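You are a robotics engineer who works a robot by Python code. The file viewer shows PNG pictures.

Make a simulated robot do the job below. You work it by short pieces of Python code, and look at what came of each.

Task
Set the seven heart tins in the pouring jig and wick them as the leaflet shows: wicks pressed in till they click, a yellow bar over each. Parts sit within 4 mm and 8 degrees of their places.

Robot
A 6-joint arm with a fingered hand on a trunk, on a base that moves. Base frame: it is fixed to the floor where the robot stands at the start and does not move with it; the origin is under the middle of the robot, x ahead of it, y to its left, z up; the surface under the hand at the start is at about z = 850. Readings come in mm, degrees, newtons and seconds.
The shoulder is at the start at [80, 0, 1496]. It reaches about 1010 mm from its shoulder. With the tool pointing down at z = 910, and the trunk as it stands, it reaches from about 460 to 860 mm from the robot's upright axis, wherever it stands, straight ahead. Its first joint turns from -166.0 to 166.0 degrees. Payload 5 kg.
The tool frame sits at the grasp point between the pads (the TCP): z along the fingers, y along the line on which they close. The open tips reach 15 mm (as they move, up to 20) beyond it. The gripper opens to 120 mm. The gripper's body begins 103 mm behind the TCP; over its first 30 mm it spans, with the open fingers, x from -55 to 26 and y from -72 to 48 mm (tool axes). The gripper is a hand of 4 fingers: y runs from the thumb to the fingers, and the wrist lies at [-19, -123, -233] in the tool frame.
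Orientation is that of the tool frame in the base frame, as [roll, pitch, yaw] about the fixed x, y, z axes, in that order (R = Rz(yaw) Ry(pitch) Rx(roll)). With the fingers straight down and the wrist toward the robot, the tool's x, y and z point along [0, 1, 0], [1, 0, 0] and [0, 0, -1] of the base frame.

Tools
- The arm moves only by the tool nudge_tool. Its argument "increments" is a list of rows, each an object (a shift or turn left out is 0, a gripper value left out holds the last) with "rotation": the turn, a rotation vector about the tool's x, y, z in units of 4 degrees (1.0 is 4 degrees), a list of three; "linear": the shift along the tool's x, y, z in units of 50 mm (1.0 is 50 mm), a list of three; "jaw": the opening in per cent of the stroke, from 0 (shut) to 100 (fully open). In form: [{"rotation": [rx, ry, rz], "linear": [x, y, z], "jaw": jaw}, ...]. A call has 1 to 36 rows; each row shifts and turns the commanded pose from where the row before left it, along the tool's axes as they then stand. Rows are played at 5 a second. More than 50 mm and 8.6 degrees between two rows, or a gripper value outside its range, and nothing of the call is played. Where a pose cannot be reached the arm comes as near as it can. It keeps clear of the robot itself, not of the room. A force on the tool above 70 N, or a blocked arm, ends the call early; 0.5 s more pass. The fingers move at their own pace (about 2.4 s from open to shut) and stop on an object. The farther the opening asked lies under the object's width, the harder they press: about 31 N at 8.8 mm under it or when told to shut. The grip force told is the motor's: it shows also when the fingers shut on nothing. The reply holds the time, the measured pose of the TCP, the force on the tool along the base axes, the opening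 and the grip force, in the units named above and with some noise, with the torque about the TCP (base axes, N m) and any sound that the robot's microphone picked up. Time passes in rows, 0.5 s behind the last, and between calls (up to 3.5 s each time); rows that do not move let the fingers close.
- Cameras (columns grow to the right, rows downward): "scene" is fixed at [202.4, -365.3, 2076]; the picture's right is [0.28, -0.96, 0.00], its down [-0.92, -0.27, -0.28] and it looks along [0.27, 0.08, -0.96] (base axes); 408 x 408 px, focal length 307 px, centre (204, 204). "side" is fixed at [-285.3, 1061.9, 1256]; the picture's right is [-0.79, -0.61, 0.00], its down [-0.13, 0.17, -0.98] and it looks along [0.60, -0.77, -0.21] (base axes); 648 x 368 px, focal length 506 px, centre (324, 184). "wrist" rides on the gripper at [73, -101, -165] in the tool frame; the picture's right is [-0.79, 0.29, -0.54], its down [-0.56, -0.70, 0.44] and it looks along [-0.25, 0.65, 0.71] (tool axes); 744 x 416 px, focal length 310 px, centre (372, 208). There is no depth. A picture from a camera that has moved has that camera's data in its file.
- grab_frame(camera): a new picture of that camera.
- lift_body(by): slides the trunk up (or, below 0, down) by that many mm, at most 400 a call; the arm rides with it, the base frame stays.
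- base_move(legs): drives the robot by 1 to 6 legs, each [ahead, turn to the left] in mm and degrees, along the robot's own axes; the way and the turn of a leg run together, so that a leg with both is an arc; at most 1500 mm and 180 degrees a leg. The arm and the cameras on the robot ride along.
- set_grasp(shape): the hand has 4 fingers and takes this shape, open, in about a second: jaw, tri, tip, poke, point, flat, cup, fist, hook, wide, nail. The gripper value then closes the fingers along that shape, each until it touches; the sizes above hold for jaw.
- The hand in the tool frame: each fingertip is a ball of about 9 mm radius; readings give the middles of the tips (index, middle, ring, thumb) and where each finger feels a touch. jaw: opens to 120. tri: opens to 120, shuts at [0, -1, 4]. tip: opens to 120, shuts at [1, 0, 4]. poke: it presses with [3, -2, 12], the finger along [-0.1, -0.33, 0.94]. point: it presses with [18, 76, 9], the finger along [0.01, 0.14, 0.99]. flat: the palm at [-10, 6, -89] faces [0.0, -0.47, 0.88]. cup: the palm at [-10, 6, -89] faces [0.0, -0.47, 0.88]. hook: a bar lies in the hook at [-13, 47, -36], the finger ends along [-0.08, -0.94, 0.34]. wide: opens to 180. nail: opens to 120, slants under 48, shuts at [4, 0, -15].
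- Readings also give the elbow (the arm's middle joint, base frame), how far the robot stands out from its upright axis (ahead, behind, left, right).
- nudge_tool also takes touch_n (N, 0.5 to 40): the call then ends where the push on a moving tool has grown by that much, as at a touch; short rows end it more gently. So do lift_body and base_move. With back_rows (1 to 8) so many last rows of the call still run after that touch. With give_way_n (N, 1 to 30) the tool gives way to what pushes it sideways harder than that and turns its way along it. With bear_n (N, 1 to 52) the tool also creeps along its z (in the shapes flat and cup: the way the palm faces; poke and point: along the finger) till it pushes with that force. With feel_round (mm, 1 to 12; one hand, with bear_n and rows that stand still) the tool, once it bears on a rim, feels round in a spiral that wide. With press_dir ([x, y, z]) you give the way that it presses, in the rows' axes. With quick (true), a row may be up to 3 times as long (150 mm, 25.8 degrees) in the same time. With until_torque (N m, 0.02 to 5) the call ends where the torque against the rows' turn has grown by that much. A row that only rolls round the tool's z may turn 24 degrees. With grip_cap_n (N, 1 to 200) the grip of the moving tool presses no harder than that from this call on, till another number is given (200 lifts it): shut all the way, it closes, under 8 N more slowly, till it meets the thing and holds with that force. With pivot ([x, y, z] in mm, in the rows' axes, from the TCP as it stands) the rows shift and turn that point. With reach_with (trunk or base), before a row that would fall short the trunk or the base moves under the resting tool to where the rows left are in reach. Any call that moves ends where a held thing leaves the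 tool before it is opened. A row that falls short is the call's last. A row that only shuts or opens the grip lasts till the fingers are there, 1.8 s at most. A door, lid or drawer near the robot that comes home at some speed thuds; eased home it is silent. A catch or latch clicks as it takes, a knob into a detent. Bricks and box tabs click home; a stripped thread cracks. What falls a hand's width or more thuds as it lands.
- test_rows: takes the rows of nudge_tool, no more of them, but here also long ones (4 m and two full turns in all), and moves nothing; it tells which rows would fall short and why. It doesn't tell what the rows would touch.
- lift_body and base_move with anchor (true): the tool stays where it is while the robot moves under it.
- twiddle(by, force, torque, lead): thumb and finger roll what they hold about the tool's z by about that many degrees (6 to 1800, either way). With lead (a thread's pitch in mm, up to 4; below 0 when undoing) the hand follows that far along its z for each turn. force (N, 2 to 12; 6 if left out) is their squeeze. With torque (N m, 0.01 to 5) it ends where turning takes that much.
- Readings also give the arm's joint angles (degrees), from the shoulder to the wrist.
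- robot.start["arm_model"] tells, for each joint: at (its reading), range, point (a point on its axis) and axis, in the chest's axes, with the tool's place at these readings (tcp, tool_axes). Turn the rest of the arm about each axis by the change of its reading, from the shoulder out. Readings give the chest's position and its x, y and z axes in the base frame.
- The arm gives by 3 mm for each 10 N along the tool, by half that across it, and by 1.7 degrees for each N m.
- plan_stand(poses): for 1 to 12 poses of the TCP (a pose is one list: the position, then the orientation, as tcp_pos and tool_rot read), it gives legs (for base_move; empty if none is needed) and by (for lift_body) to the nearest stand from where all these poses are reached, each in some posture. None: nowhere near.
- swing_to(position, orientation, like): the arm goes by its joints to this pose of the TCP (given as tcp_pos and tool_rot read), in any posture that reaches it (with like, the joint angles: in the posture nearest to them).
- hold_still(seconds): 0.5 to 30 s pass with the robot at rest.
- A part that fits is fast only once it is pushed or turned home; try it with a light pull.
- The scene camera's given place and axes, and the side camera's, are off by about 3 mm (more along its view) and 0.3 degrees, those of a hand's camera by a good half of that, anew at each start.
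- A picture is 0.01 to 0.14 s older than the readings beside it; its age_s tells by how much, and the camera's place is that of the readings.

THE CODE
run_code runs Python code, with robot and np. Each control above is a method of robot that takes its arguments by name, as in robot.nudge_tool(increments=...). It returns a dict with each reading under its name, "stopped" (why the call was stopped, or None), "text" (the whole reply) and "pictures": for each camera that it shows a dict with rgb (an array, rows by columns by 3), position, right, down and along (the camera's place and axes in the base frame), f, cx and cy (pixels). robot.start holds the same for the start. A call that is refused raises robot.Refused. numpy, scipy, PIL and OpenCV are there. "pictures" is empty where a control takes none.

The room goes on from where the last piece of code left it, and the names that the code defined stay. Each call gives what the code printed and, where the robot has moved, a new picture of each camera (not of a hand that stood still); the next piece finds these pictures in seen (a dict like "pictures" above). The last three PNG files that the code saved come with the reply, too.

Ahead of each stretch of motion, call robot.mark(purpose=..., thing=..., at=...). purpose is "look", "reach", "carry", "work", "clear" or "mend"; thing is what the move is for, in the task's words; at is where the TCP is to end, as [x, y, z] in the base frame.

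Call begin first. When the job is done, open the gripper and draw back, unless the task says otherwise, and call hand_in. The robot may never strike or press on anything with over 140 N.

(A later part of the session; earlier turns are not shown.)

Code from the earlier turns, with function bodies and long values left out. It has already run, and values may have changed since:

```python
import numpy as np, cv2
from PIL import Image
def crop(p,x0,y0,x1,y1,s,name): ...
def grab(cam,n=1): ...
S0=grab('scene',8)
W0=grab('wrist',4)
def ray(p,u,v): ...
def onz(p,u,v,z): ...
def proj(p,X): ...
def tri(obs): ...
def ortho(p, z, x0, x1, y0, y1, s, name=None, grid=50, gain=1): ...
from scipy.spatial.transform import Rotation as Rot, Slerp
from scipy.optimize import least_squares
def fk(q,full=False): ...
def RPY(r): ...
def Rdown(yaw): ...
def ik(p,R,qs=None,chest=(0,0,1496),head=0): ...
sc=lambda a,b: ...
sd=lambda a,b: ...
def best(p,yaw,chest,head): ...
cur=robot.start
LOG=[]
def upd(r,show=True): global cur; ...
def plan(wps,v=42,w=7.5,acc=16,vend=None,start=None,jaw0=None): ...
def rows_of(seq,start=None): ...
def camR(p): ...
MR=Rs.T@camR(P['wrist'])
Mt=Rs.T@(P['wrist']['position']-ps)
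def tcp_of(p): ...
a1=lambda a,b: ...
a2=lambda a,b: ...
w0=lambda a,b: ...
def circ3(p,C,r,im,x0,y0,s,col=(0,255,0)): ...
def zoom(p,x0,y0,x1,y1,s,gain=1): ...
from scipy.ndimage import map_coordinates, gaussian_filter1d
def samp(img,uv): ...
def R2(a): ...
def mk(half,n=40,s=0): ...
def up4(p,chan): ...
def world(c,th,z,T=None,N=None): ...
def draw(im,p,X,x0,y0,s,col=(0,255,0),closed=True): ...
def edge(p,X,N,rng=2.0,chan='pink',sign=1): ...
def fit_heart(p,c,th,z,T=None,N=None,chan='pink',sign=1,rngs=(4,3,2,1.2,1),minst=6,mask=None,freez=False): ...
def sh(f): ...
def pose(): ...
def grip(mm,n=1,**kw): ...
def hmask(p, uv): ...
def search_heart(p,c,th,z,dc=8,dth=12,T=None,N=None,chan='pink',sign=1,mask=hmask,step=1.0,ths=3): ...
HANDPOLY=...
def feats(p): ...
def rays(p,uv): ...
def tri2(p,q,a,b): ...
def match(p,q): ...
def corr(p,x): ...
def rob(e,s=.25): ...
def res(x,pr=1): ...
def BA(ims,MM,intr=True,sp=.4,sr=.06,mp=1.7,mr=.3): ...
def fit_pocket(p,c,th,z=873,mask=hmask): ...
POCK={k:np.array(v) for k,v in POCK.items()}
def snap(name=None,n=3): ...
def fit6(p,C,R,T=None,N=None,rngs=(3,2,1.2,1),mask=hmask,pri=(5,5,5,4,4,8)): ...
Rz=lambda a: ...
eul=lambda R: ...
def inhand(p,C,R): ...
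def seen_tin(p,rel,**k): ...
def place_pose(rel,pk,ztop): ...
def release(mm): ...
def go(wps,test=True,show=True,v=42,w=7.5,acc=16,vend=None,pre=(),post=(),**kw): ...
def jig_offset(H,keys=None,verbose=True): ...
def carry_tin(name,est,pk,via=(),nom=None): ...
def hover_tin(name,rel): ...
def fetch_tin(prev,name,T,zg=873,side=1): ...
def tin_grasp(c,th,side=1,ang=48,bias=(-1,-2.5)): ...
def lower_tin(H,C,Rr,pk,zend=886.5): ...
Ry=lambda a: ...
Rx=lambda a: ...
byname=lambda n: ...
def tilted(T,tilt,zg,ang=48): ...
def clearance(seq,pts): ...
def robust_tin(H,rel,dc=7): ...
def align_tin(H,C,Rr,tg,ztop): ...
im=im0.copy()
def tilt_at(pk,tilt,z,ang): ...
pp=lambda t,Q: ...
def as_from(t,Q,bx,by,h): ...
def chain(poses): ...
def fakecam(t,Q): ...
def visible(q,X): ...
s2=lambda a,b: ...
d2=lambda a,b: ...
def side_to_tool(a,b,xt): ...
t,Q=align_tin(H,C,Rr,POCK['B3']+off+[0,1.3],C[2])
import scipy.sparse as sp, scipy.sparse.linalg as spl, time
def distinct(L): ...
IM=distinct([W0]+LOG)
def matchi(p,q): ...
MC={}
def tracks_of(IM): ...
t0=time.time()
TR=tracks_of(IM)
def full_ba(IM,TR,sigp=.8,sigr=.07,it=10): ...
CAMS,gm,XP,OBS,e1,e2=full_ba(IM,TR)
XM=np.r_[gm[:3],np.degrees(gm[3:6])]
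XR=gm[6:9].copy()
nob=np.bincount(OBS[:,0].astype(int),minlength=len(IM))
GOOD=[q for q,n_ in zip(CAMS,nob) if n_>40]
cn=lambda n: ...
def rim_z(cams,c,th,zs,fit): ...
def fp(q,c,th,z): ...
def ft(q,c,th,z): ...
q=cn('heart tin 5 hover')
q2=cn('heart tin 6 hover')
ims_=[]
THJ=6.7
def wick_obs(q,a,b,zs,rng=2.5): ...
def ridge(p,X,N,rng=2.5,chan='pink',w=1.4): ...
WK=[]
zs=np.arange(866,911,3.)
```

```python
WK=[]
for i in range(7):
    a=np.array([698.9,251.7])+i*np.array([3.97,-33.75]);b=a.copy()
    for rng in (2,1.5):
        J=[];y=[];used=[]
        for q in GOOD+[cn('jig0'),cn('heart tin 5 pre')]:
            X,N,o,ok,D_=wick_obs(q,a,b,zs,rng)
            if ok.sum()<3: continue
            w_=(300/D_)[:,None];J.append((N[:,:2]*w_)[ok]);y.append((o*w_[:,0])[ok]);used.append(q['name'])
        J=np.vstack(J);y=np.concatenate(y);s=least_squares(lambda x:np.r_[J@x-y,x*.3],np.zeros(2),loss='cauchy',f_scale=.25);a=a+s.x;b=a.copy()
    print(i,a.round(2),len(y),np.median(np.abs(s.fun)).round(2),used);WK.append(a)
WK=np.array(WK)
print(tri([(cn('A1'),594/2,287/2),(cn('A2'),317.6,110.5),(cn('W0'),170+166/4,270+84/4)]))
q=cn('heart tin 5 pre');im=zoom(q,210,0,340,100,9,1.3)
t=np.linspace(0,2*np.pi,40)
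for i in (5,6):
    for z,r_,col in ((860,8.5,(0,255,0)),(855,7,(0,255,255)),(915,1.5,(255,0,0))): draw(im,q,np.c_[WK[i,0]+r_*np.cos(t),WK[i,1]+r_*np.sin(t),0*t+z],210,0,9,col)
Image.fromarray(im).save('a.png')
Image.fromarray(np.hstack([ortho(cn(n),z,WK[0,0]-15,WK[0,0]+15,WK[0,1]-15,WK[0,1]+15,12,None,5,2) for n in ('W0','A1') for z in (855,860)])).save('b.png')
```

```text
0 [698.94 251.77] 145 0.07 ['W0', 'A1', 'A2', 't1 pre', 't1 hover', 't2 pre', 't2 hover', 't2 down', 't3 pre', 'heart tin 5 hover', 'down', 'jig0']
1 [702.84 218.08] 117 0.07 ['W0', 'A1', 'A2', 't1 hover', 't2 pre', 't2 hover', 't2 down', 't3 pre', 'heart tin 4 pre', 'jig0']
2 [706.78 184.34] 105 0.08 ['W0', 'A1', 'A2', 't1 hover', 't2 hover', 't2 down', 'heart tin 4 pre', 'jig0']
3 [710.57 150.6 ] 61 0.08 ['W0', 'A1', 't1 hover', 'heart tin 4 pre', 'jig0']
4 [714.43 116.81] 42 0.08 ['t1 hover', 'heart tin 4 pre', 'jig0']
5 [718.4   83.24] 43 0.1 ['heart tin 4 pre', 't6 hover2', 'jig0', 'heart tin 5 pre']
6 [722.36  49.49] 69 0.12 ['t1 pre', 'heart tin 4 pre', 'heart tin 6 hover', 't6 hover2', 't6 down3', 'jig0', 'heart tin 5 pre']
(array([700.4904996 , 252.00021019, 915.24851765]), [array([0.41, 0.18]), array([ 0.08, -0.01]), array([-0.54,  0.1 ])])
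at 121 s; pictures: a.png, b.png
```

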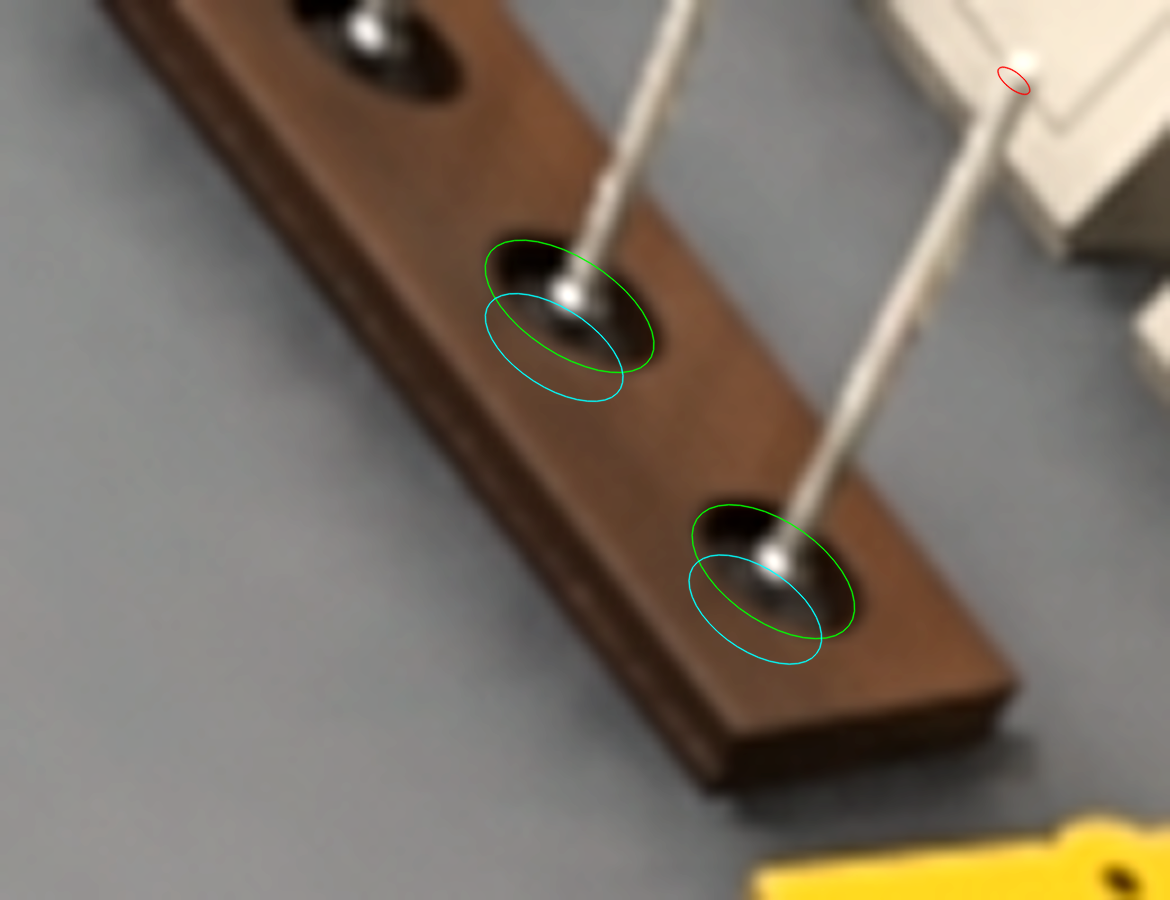

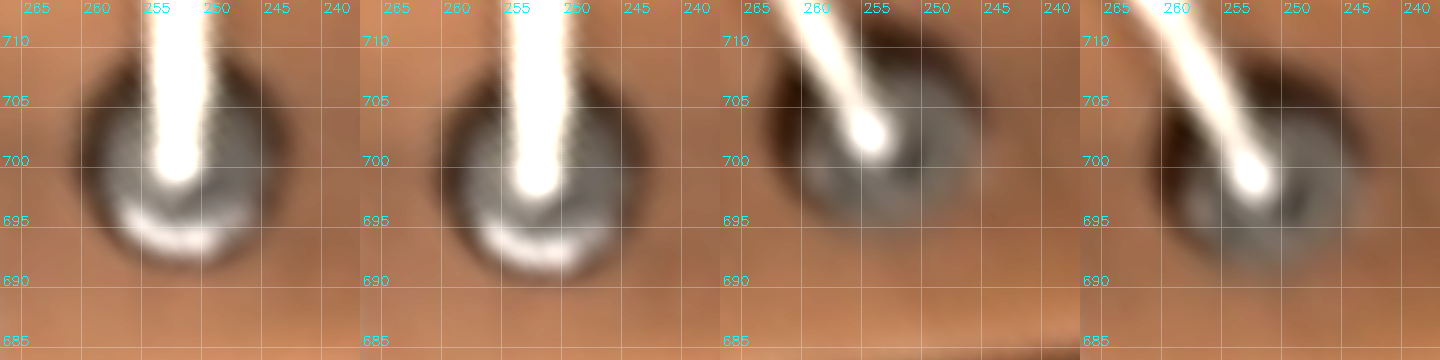

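```python
Mt2=Mt+MR@XR;print(Mt2)
def fuse(p):
    q=corr(p,XM);_,R=tcp_of(p);u,_,v=np.linalg.svd(R);R=u@v
    Rr_=RPY(cur['tool_rot']);R=Rot.from_rotvec(.25*Rot.from_matrix(Rr_@R.T).as_rotvec()).as_matrix()@R
    t=(q['position']-R@Mt2+np.array(cur['tcp_pos']))/2
    q['position']=t+R@Mt2;q['tcp']=(t,R);return q
def pose(): return fuse(robot.grab_frame(camera='wrist')['pictures']['wrist'])['tcp']
def snap(name=None,n=3):
    p=grab('wrist',n);p['tcp']=tcp_of(p);p['name']=name;p['open']=cur['opening'];p['read']=(cur['tcp_pos'],cur['tool_rot']);LOG.append(p)
    q=fuse(p);SN[name]=q;return q
SN={}
YW=96.7;QW=Rdown(YW)
def wick_pose(i): return np.r_[WK[i],901]-QW@[.7,0,0]
t=wick_pose(6)
robot.mark(purpose='reach',thing='wick 1',at=t.tolist())
go([(t+[0,0,48],QW,24,22),(t,QW,0,22)],v=32,vend=6)
B=snap('w1 pre');print(B['tcp'][0],cur['fingertips'])
im=zoom(B,290,210,420,330,8,1.3);tt=np.linspace(0,2*np.pi,40)
draw(im,B,np.c_[WK[6,0]+8.5*np.cos(tt),WK[6,1]+8.5*np.sin(tt),0*tt+861],290,210,8);draw(im,B,np.array([np.r_[WK[6],857],np.r_[WK[6],916]]),290,210,8,(255,0,0))
for f_ in (cur['fingertips'][0],cur['fingertips'][3]): circ3(B,B['tcp'][0]+B['tcp'][1]@f_,9,im,290,210,8,(0,255,255))
Image.fromarray(im).save('a.png');D=grab('side',4);crop(D,220,140,330,240,9,'b.png')
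```

```text
[  72.39412655  -99.91674738 -164.30212389]
t 123.4 p [721.6, 48.2, 900.9] rot [-179.9, 0.0, 96.5] F [-0.3, 0.3, 0.3] open 19.6 g 0.2 stop None
   | joints allow a turn about the tool's z of: [110.0, -90.0]
   rows 11 err [-0.9 -0.  -0.4]
[721.58993586  48.77359303 900.5543966 ] [[0.4, 20.5, 5.1], [-11.0, -4.6, -55.7], [-33.2, -8.4, -66.1], [-0.2, -21.4, 4.1]]
at 123 s; pictures: scene, wrist, side, a.png, b.png
```

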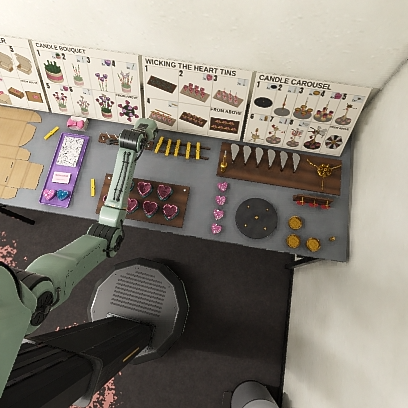

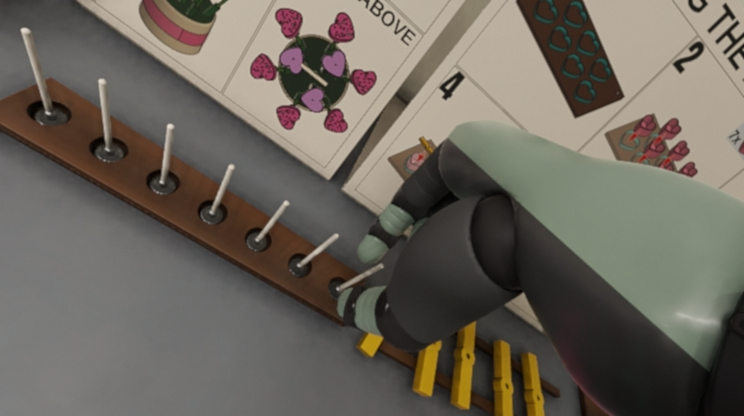

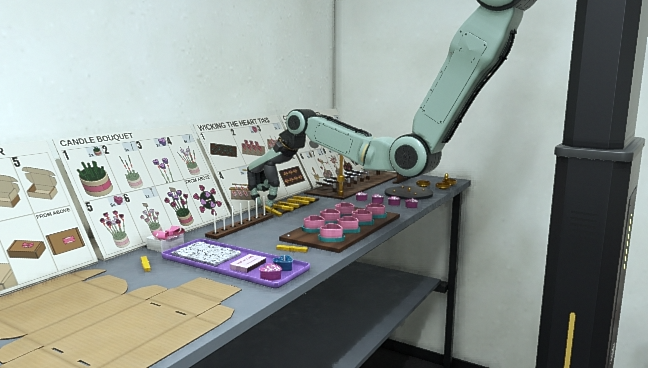

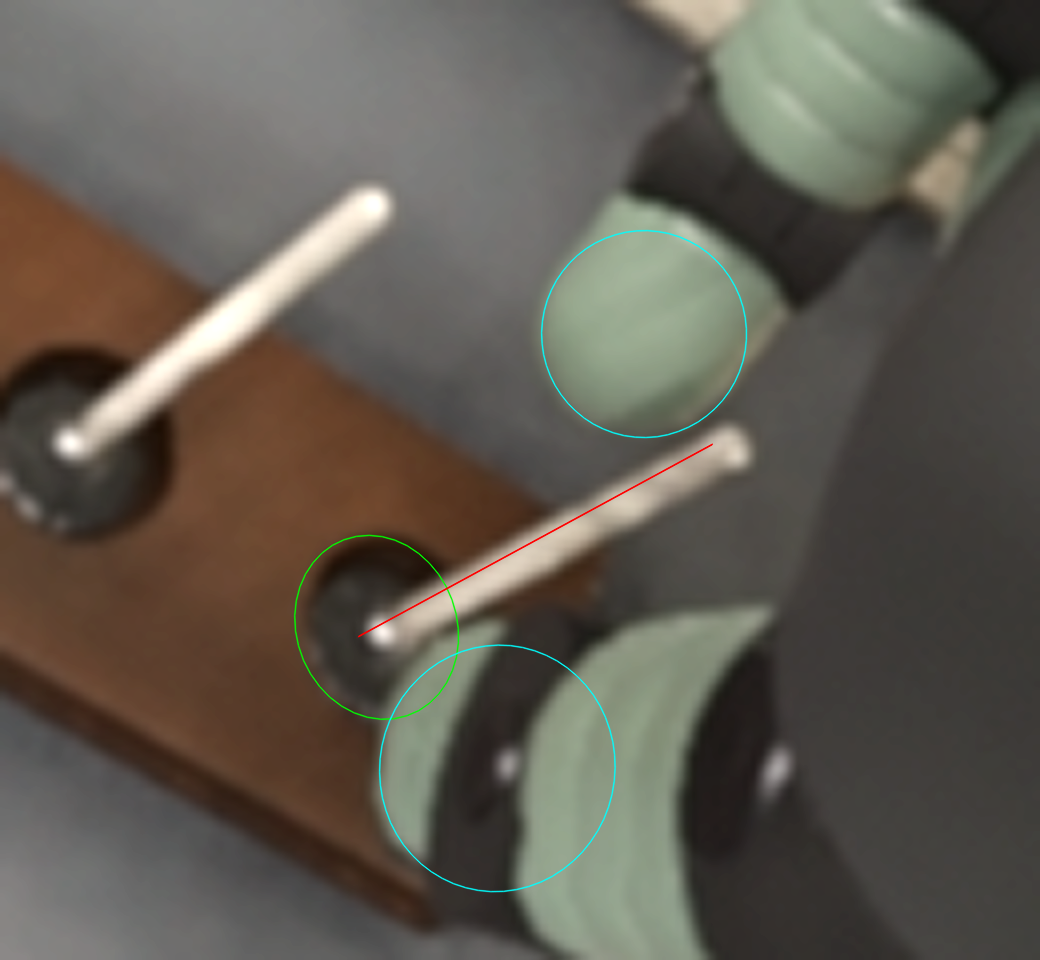

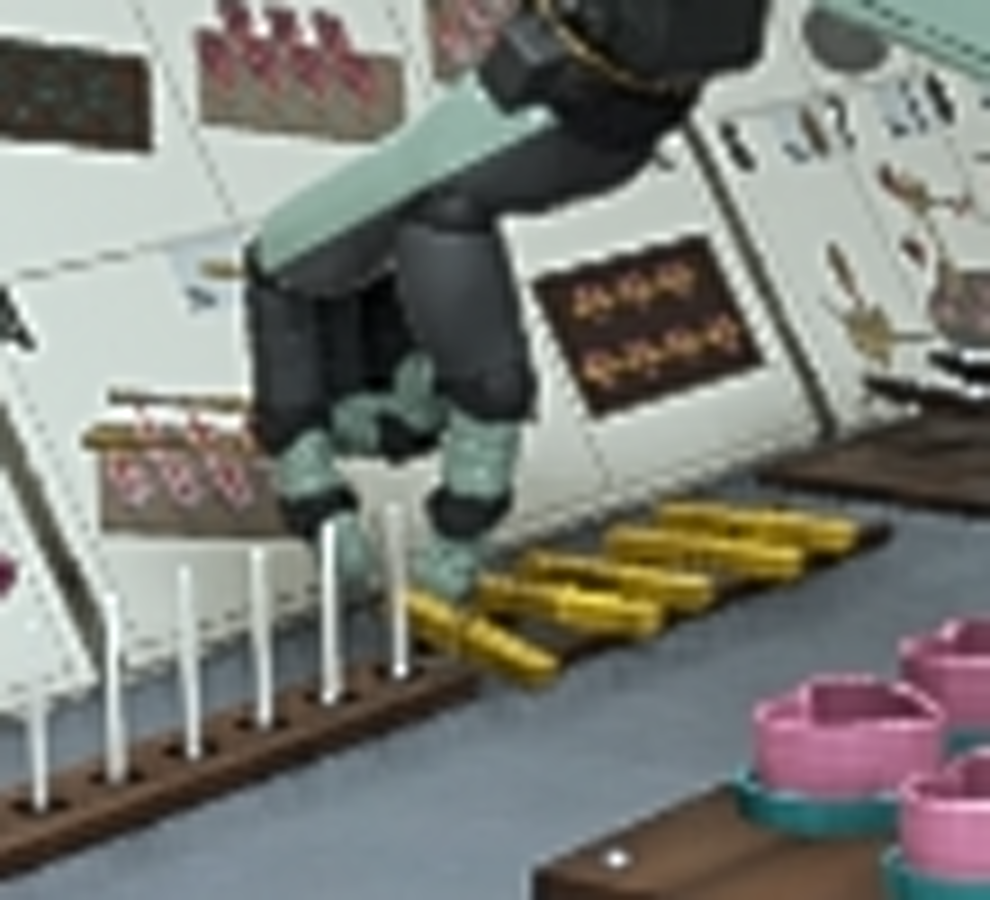

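```python
from scipy.spatial import cKDTree
def build_map(CAMS,IM,XP,OBS):
    D=[];I=[]
    for i,p in enumerate(IM):
        o=OBS[OBS[:,0]==i]
        if len(o)==0: continue
        pi=o[:,1].astype(int);e=np.linalg.norm(proj(CAMS[i],XP[pi])-o[:,2:],axis=1);tr=cKDTree(p['kp'])
        for j,u,ee in zip(pi,o[:,2:],e):
            if ee<.5:
                for k in tr.query_ball_point(u,.02): D.append(p['ds'][k]);I.append(j)
    return XP[np.array(I)],np.array(D)
MAPX,MAPD=build_map(CAMS,IM,XP,OBS);print(MAPX.shape)
def moved(q,x):
    r=dict(q);dR=Rot.from_rotvec(np.radians(x[3:6])).as_matrix();r['position']=q['position']+x[:3];r['right'],r['down'],r['along']=(dR@camR(q)).T
    R=dR@q['tcp'][1];r['tcp']=(r['position']-R@Mt2,R);return r
def locate(q,verbose=True):
    kp,ds=feats(q);uv=proj(q,MAPX);fr=(MAPX-q['position'])@q['along']>50;tr=cKDTree(kp);best={}
    for m in np.where(fr&(uv[:,0]>0)&(uv[:,0]<744)&(uv[:,1]>0)&(uv[:,1]<416))[0]:
        for k in tr.query_ball_point(uv[m],3.5):
            d=np.linalg.norm(ds[k]-MAPD[m])
            if d<260 and q['sz'][k]<7 and d<best.get(k,(1e9,))[0]: best[k]=(d,m)
    if len(best)<8:
        if verbose: print('   locate: only',len(best))
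        return q
    ks=np.array(list(best));ms=np.array([best[k][1] for k in ks]);w_=np.sqrt(min(1,40/len(ks)))
    f=lambda x,s:np.r_[rob((proj(moved(q,x),MAPX[ms])-kp[ks]).ravel(),s)*w_,x[:3]/.55,x[3:]/.04]
    x=np.zeros(6)
    for s in (1,.35): r=least_squares(f,x,args=(s,),x_scale=[1,1,1,.1,.1,.1]);x=r.x
    if verbose: print('   locate',len(ks),x.round(2),'sd',np.sqrt(np.diag(np.linalg.inv(r.jac.T@r.jac)))[:3].round(2),'med',np.median(np.abs(proj(moved(q,x),MAPX[ms])-kp[ks])).round(2))
    return moved(q,x)
B2=locate(B)
def wick_lat(q,a,zs=np.arange(868,911,3.)):
    X=np.array([np.r_[a,z] for z in zs]);d=X-q['position'];N=np.cross(d,[0,0,1.]);N/=np.linalg.norm(N,axis=1)[:,None]
    o,st,uv=ridge(q,X,N,2.5,'lum',3.0);ok=st>12
    return (np.median(o[ok]).round(2) if ok.sum()>2 else np.nan),N[0,:2].round(2),ok.sum()
for i in range(7): print(i,wick_lat(B,WK[i]),wick_lat(B2,WK[i]))
t_,R_=B2['tcp'];print(t_,R_.T@(np.r_[WK[6],897]-t_))
```

```text
(9033, 3)
   locate 32 [ 0.26  0.96 -0.37  0.06 -0.03 -0.02] sd [0.18 0.18 0.15] med 0.4
0 (np.float64(0.4), array([ 0.86, -0.51]), np.int64(15)) (np.float64(0.2), array([ 0.86, -0.51]), np.int64(15))
1 (np.float64(0.6), array([ 0.77, -0.63]), np.int64(15)) (np.float64(0.2), array([ 0.77, -0.63]), np.int64(15))
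2 (np.float64(0.7), array([ 0.63, -0.78]), np.int64(15)) (np.float64(0.1), array([ 0.62, -0.78]), np.int64(15))
3 (np.float64(0.9), array([ 0.39, -0.92]), np.int64(15)) (np.float64(-0.0), array([ 0.39, -0.92]), np.int64(15))
4 (np.float64(0.8), array([ 0.07, -1.  ]), np.int64(15)) (np.float64(-0.3), array([ 0.06, -1.  ]), np.int64(15))
5 (np.float64(0.9), array([-0.25, -0.97]), np.int64(15)) (np.float64(-0.3), array([-0.25, -0.97]), np.int64(15))
6 (np.float64(0.9), array([-0.49, -0.87]), np.int64(15)) (np.float64(-0.2), array([-0.49, -0.87]), np.int64(15))
[721.9264371   49.87876214 900.17741885] [-0.43320191  0.39107299  3.17709653]
at 123 s; pictures: none, as the robot has not moved
```

```python
upd(robot.nudge_tool(increments=[{'linear':[-0.8/50,0,0],'jaw':10},{'jaw':0},{}],grip_cap_n=20));print(cur['fingertips'])
G=snap('w1 grip',2)
p,R=pose()
robot.mark(purpose='carry',thing='wick 1',at=[*POCK['F4'],911])
go([(p+[0,0,50],R,0)],v=25,acc=10)
U=snap('w1 up',3);print(cur['fingertips'])
Image.fromarray(np.hstack([zoom(G,310,235,410,325,8,1.3),zoom(U,310,235,410,325,8,1.3)])).save('a.png')
D=grab('side',4);crop(D,230,150,300,230,12,'b.png')
```

```text
t 125.7 p [722.0, 49.0, 900.9] rot [-179.9, 0.0, 96.5] F [0.2, -0.6, 0.5] open 0.0 g 20.1 stop None
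   | mean force: [-0.07, 0.15, -0.21]
   | joints allow a turn about the tool's z of: [110.0, -90.0]
[[3.0, 7.0, 5.5], [-10.0, -4.0, -61.6], [-33.0, -8.4, -70.4], [-1.4, -4.2, 3.5]]
t 127.2 p [722.7, 47.1, 950.3] rot [-179.9, 0.0, 96.5] F [-0.3, -0.6, -0.6] open 0.0 g 20.2 stop None
   | joints allow a turn about the tool's z of: [120.0, -100.0]
   rows 5 err [ 1.5 -1.2 -0. ]
[[3.0, 7.0, 5.5], [-11.1, -1.5, -70.2], [-33.0, -4.4, -78.2], [-1.4, -4.2, 3.5]]
at 127 s; pictures: scene, wrist, side, a.png, b.png
```

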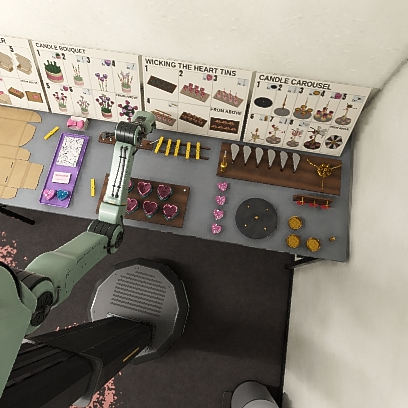

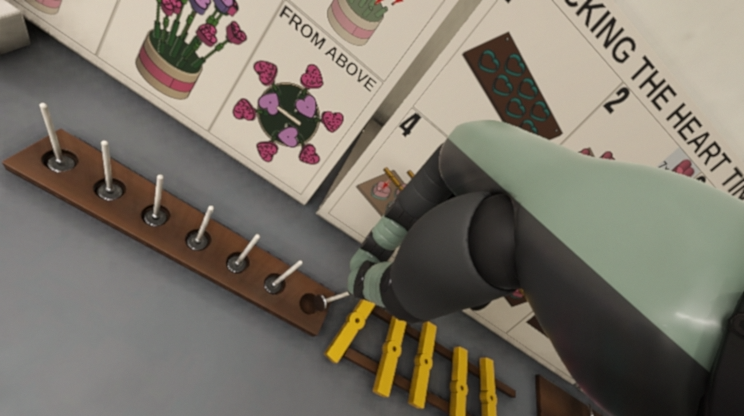

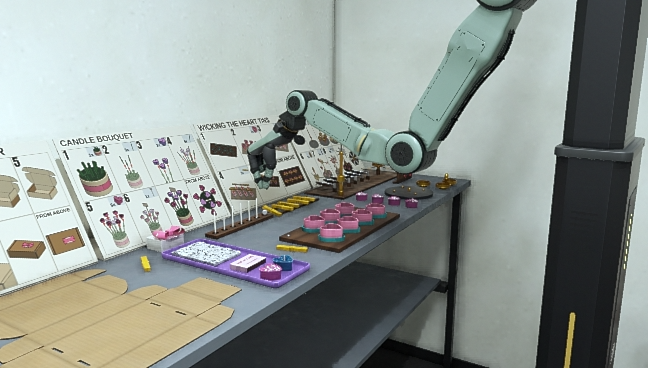

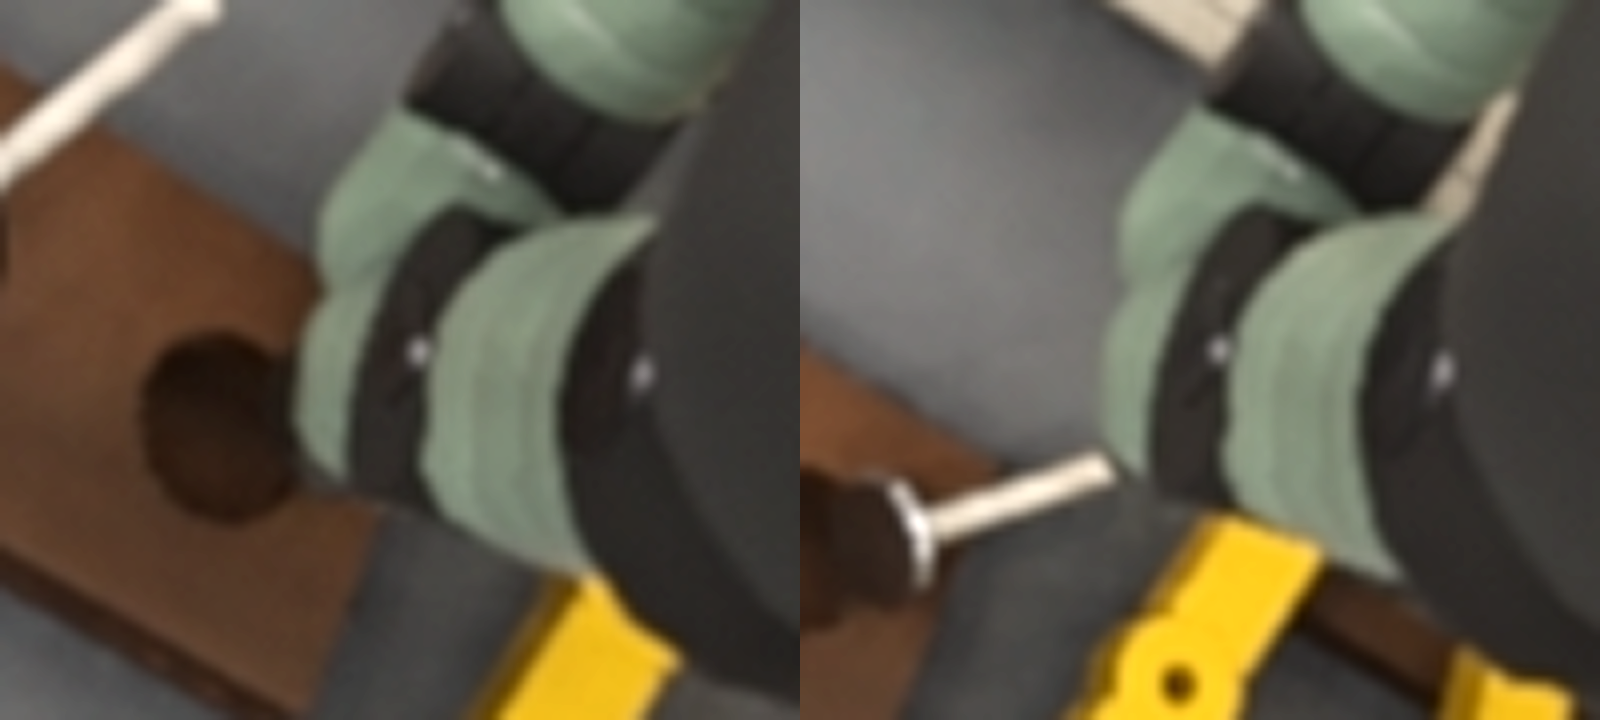

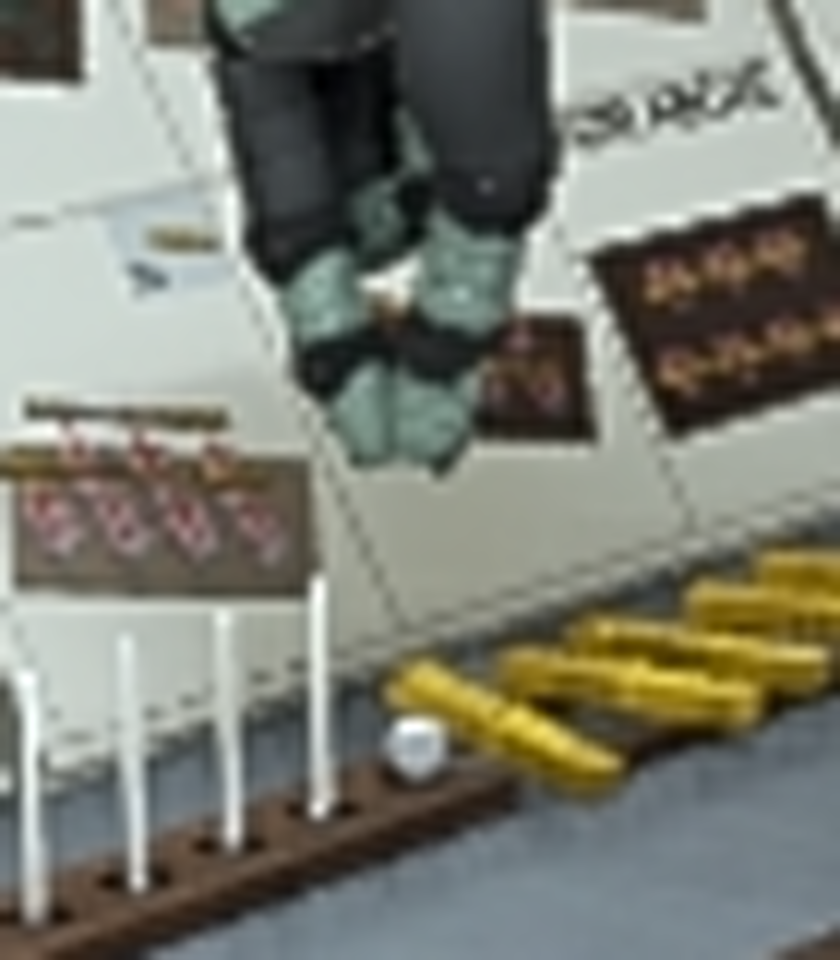

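```python
U=locate(snap('w1 up',6))
crop(U,285,270,405,375,11,'a.png')
S=grab('scene',8);D=grab('side',8)
Image.fromarray(np.hstack([zoom(S0,135,128,185,165,16),zoom(S,135,128,185,165,16)])).save('b.png')
crop(D,250,195,300,225,26,'c.png')
print(U['tcp'][0])
```

```text
locate 121 [-0.1   0.21 -0.14  0.04  0.01 -0.02] sd [0.16 0.2  0.18] med 0.35
[722.57989304  48.08700967 950.49699515]
at 127 s; pictures: a.png, b.png, c.png
```

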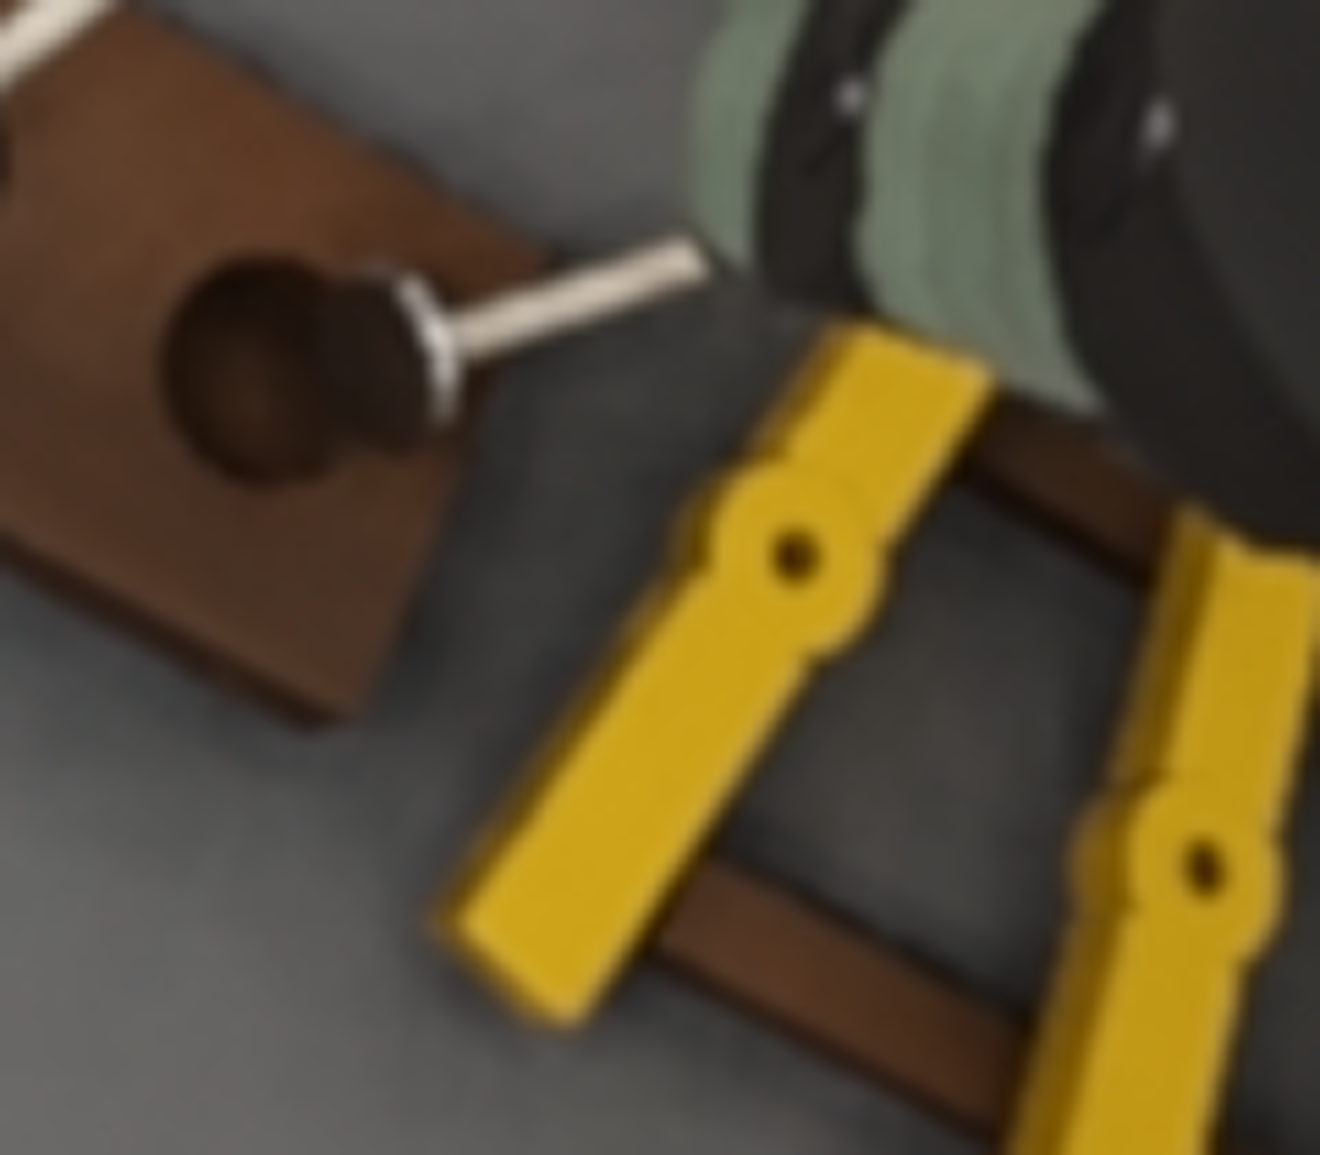

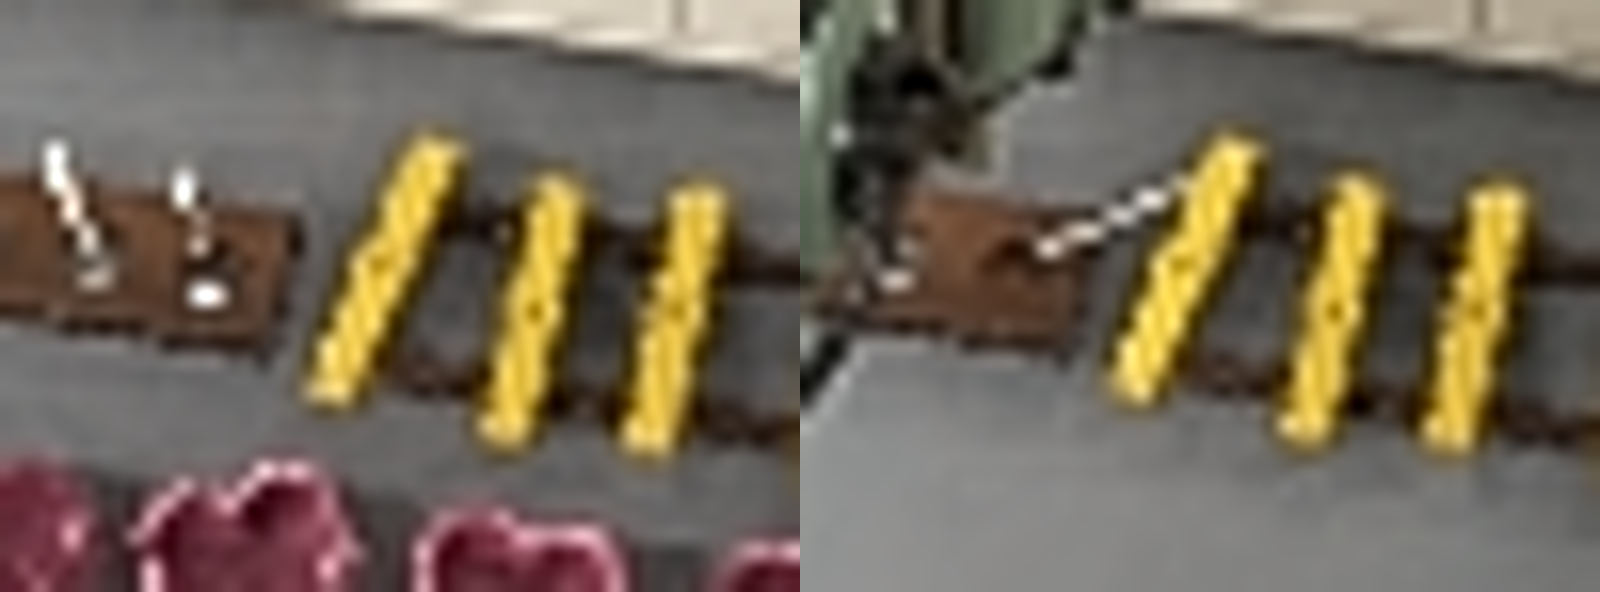

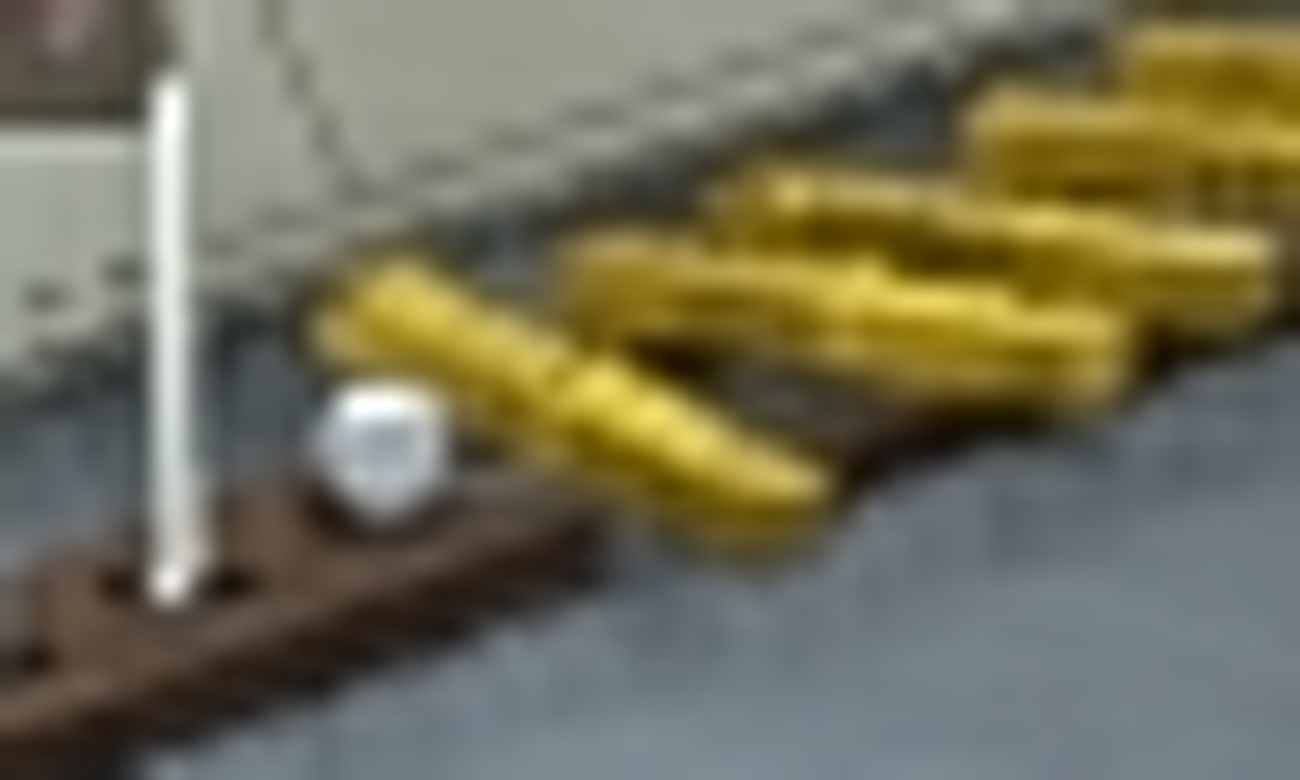

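```python
G2=locate(G);t_,R_=G2['tcp'];print(t_,R_.T@(np.r_[WK[6],897]-t_))
for i in range(6): print(wick_lat(G2,WK[i])[0],end=' ')
print()
print('tab',onz(U,285+385/11,270+365/11,868),'tip',onz(U,285+697/11,270+257/11,852.5))
im=zoom(G,330,245,400,315,12,1.3)
for f_ in ([3.0,7.0,5.5],[-1.4,-4.2,3.5]): circ3(G,G['tcp'][0]+G['tcp'][1]@f_,9,im,330,245,12,(0,255,255))
Image.fromarray(im).save('a.png')
ortho(U,860,670,820,-70,90,7,'b.png',10,1.4)
```

```text
locate 27 [ 1.35 -0.08 -0.95  0.02 -0.04 -0.03] sd [0.19 0.2  0.17] med 0.58
[722.70762246  48.91714913 899.82143666] [ 0.6119116  -0.2784767   2.82110357]
0.7 0.6 0.4 0.2 -0.3 -0.4 
tab [725.57637535  43.08415881 868.        ] tip [757.36036384  19.38725819 852.5       ]
at 127 s; pictures: a.png, b.png
```

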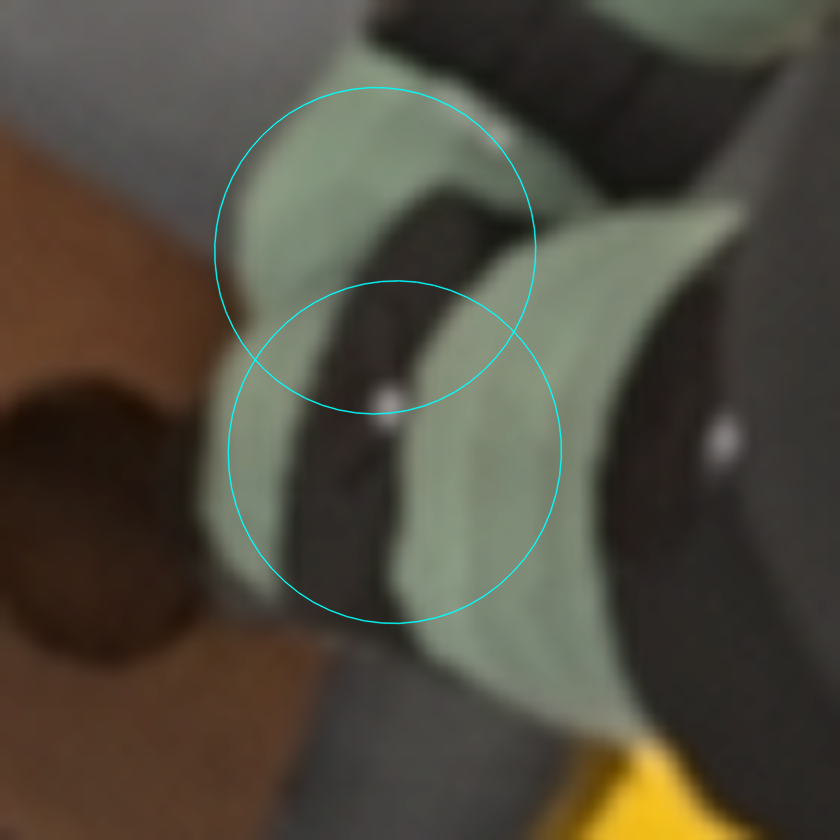

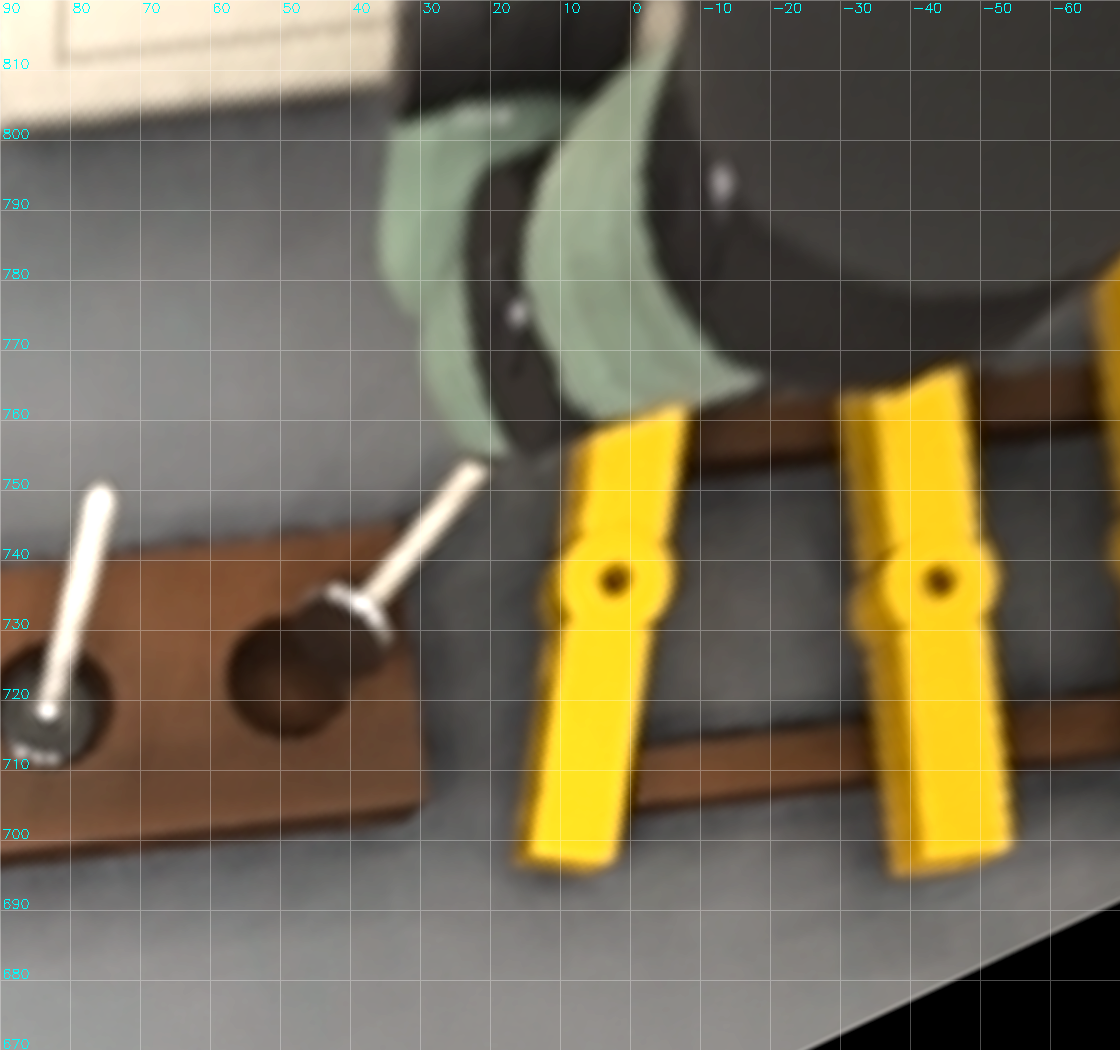

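```python
QW=Rdown(YW)@Rx(-3.5)
PIN=np.array([.5,0,4.3])   # pinch point in the tool frame
def wick_pose(i): return np.r_[WK[i],897]-QW@PIN
LEFT=[0,1,2,3,4,5]
def loc_wicks(q,idx):
    J=[];y=[]
    for i in idx:
        o,N,n=wick_lat(q,WK[i])
        if n>=5 and np.isfinite(o): J.append(N);y.append(o)
    J=np.array(J);y=np.array(y);d=np.linalg.lstsq(np.r_[J/.15,np.eye(2)/.55],np.r_[y/.15,0,0],rcond=None)[0]
    print('   wick loc',(-d).round(2),'res',(y-J@d).round(2));return moved(q,np.r_[-d,0,0,0,0])
def reach_wick(i,name,up=0):
    t=wick_pose(i);p,R=pose()
    robot.mark(purpose='reach',thing=name,at=t.tolist())
    go(([(p+[0,0,up],R,18)] if up else [])+[(t+[0,0,50],QW,20,18),(t,QW,0,18)],v=40,vend=6)
    B=loc_wicks(snap(name+' pre'),LEFT);t_,R_=B['tcp'];r=R_.T@(np.r_[WK[i],897]-t_)-PIN;print('   offset',r.round(2),cur['fingertips'])
    return B,r
B,r=reach_wick(5,'wick 2')
im=zoom(B,290,210,420,330,8,1.3);draw(im,B,np.array([np.r_[WK[5],857],np.r_[WK[5],916]]),290,210,8,(255,0,0))
for f_ in (cur['fingertips'][0],cur['fingertips'][3]): circ3(B,B['tcp'][0]+B['tcp'][1]@f_,9,im,290,210,8,(0,255,255))
Image.fromarray(im).save('a.png')
```

```text
t 128.8 p [717.3, 83.3, 900.9] rot [176.6, -0.1, 97.0] F [0.7, 0.0, -0.2] open 19.4 g 0.0 stop None
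   | joints allow a turn about the tool's z of: [120.0, -100.0]
   rows 6 err [-1.2  1.2 -0.5]
   wick loc [ 0.27 -0.22] res [-0.05  0.04  0.01  0.05 -0.14  0.08]
   offset [-1.09  0.82 -0.45] [[2.1, 18.2, 5.6], [-11.1, -5.1, -55.8], [-33.0, -7.7, -65.1], [-0.1, -18.9, 2.9]]
at 129 s; pictures: scene, wrist, side, a.png
```

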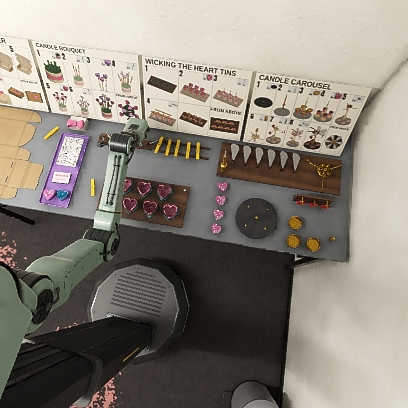

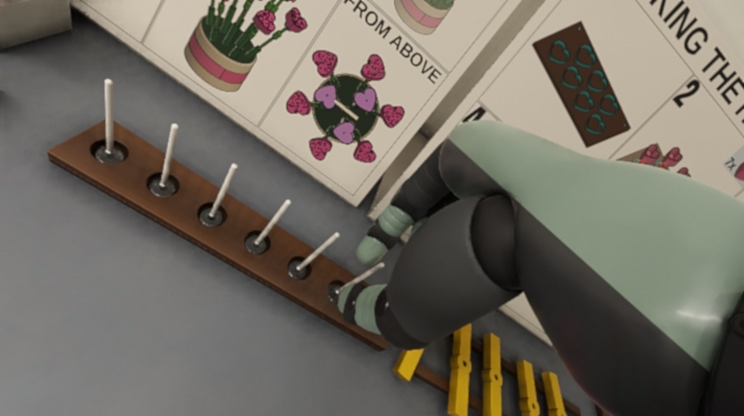

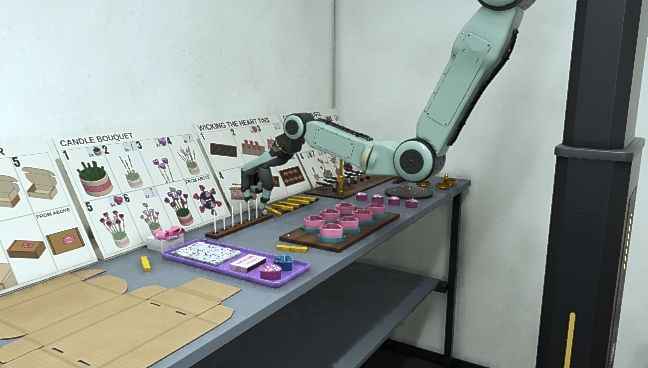

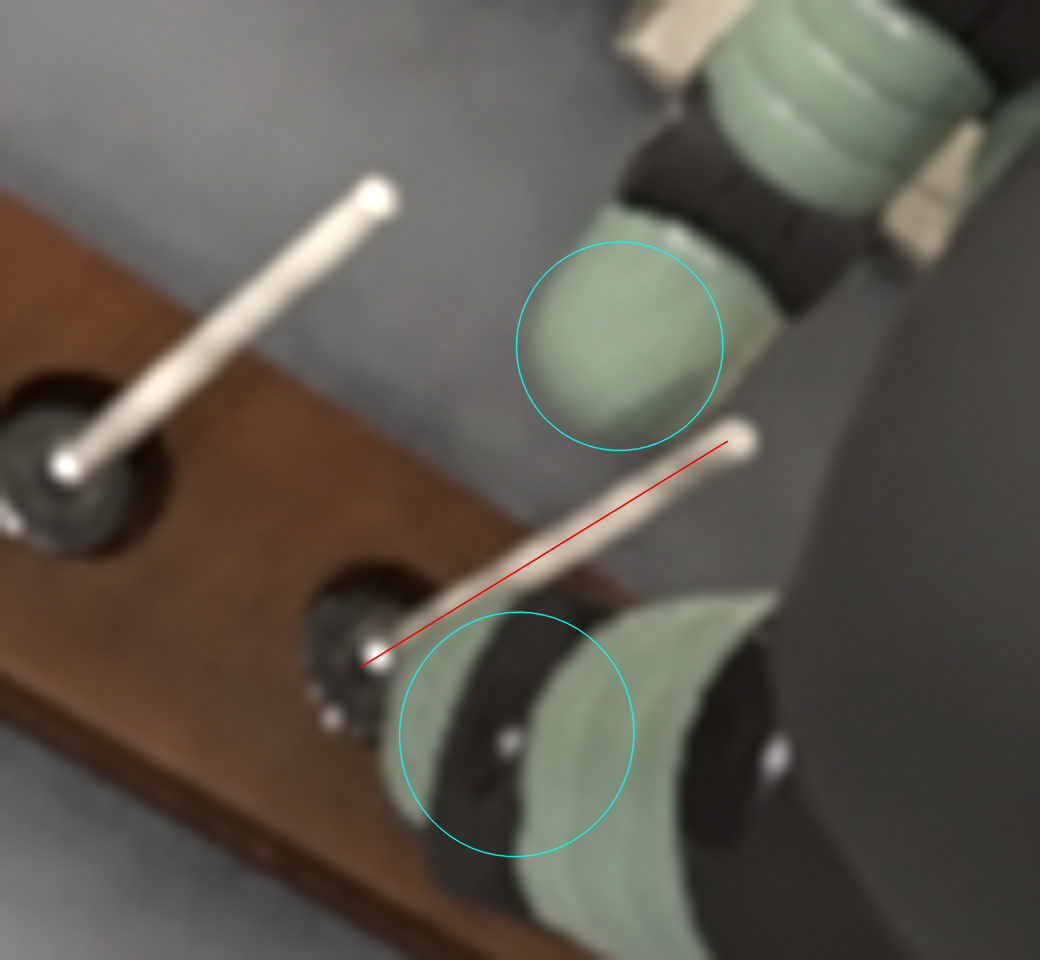

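```python
def pinch(r,cap=5,n=4):
    upd(robot.nudge_tool(increments=[{'linear':[r[0]/50,r[1]/50,0]},{'jaw':0}]+[{}]*n,grip_cap_n=cap));print(cur['fingertips'])
pinch(r+[-.1,0,0])
G=snap('w2 grip',3)
im=zoom(G,300,230,410,330,9,1.3);Image.fromarray(im).save('a.png')
D=grab('side',6);crop(D,230,170,290,230,14,'b.png')
```

```text
t 131.2 p [719.0, 82.3, 900.1] rot [176.6, -0.1, 97.0] F [0.0, -0.4, -0.1] open 0.4 g 2.8 stop None
   | mean force: [0.18, 0.03, -0.08]
   | touch: [[0.4, 0.7, 5.3], -, -, [-1.5, -1.4, 3.7]]
   | joints allow a turn about the tool's z of: [120.0, -100.0]
[[3.0, 6.8, 5.1], [-12.1, -3.8, -63.8], [-32.9, -7.2, -73.6], [0.4, -10.9, 3.2]]
at 131 s; pictures: scene, wrist, side, a.png, b.png
```

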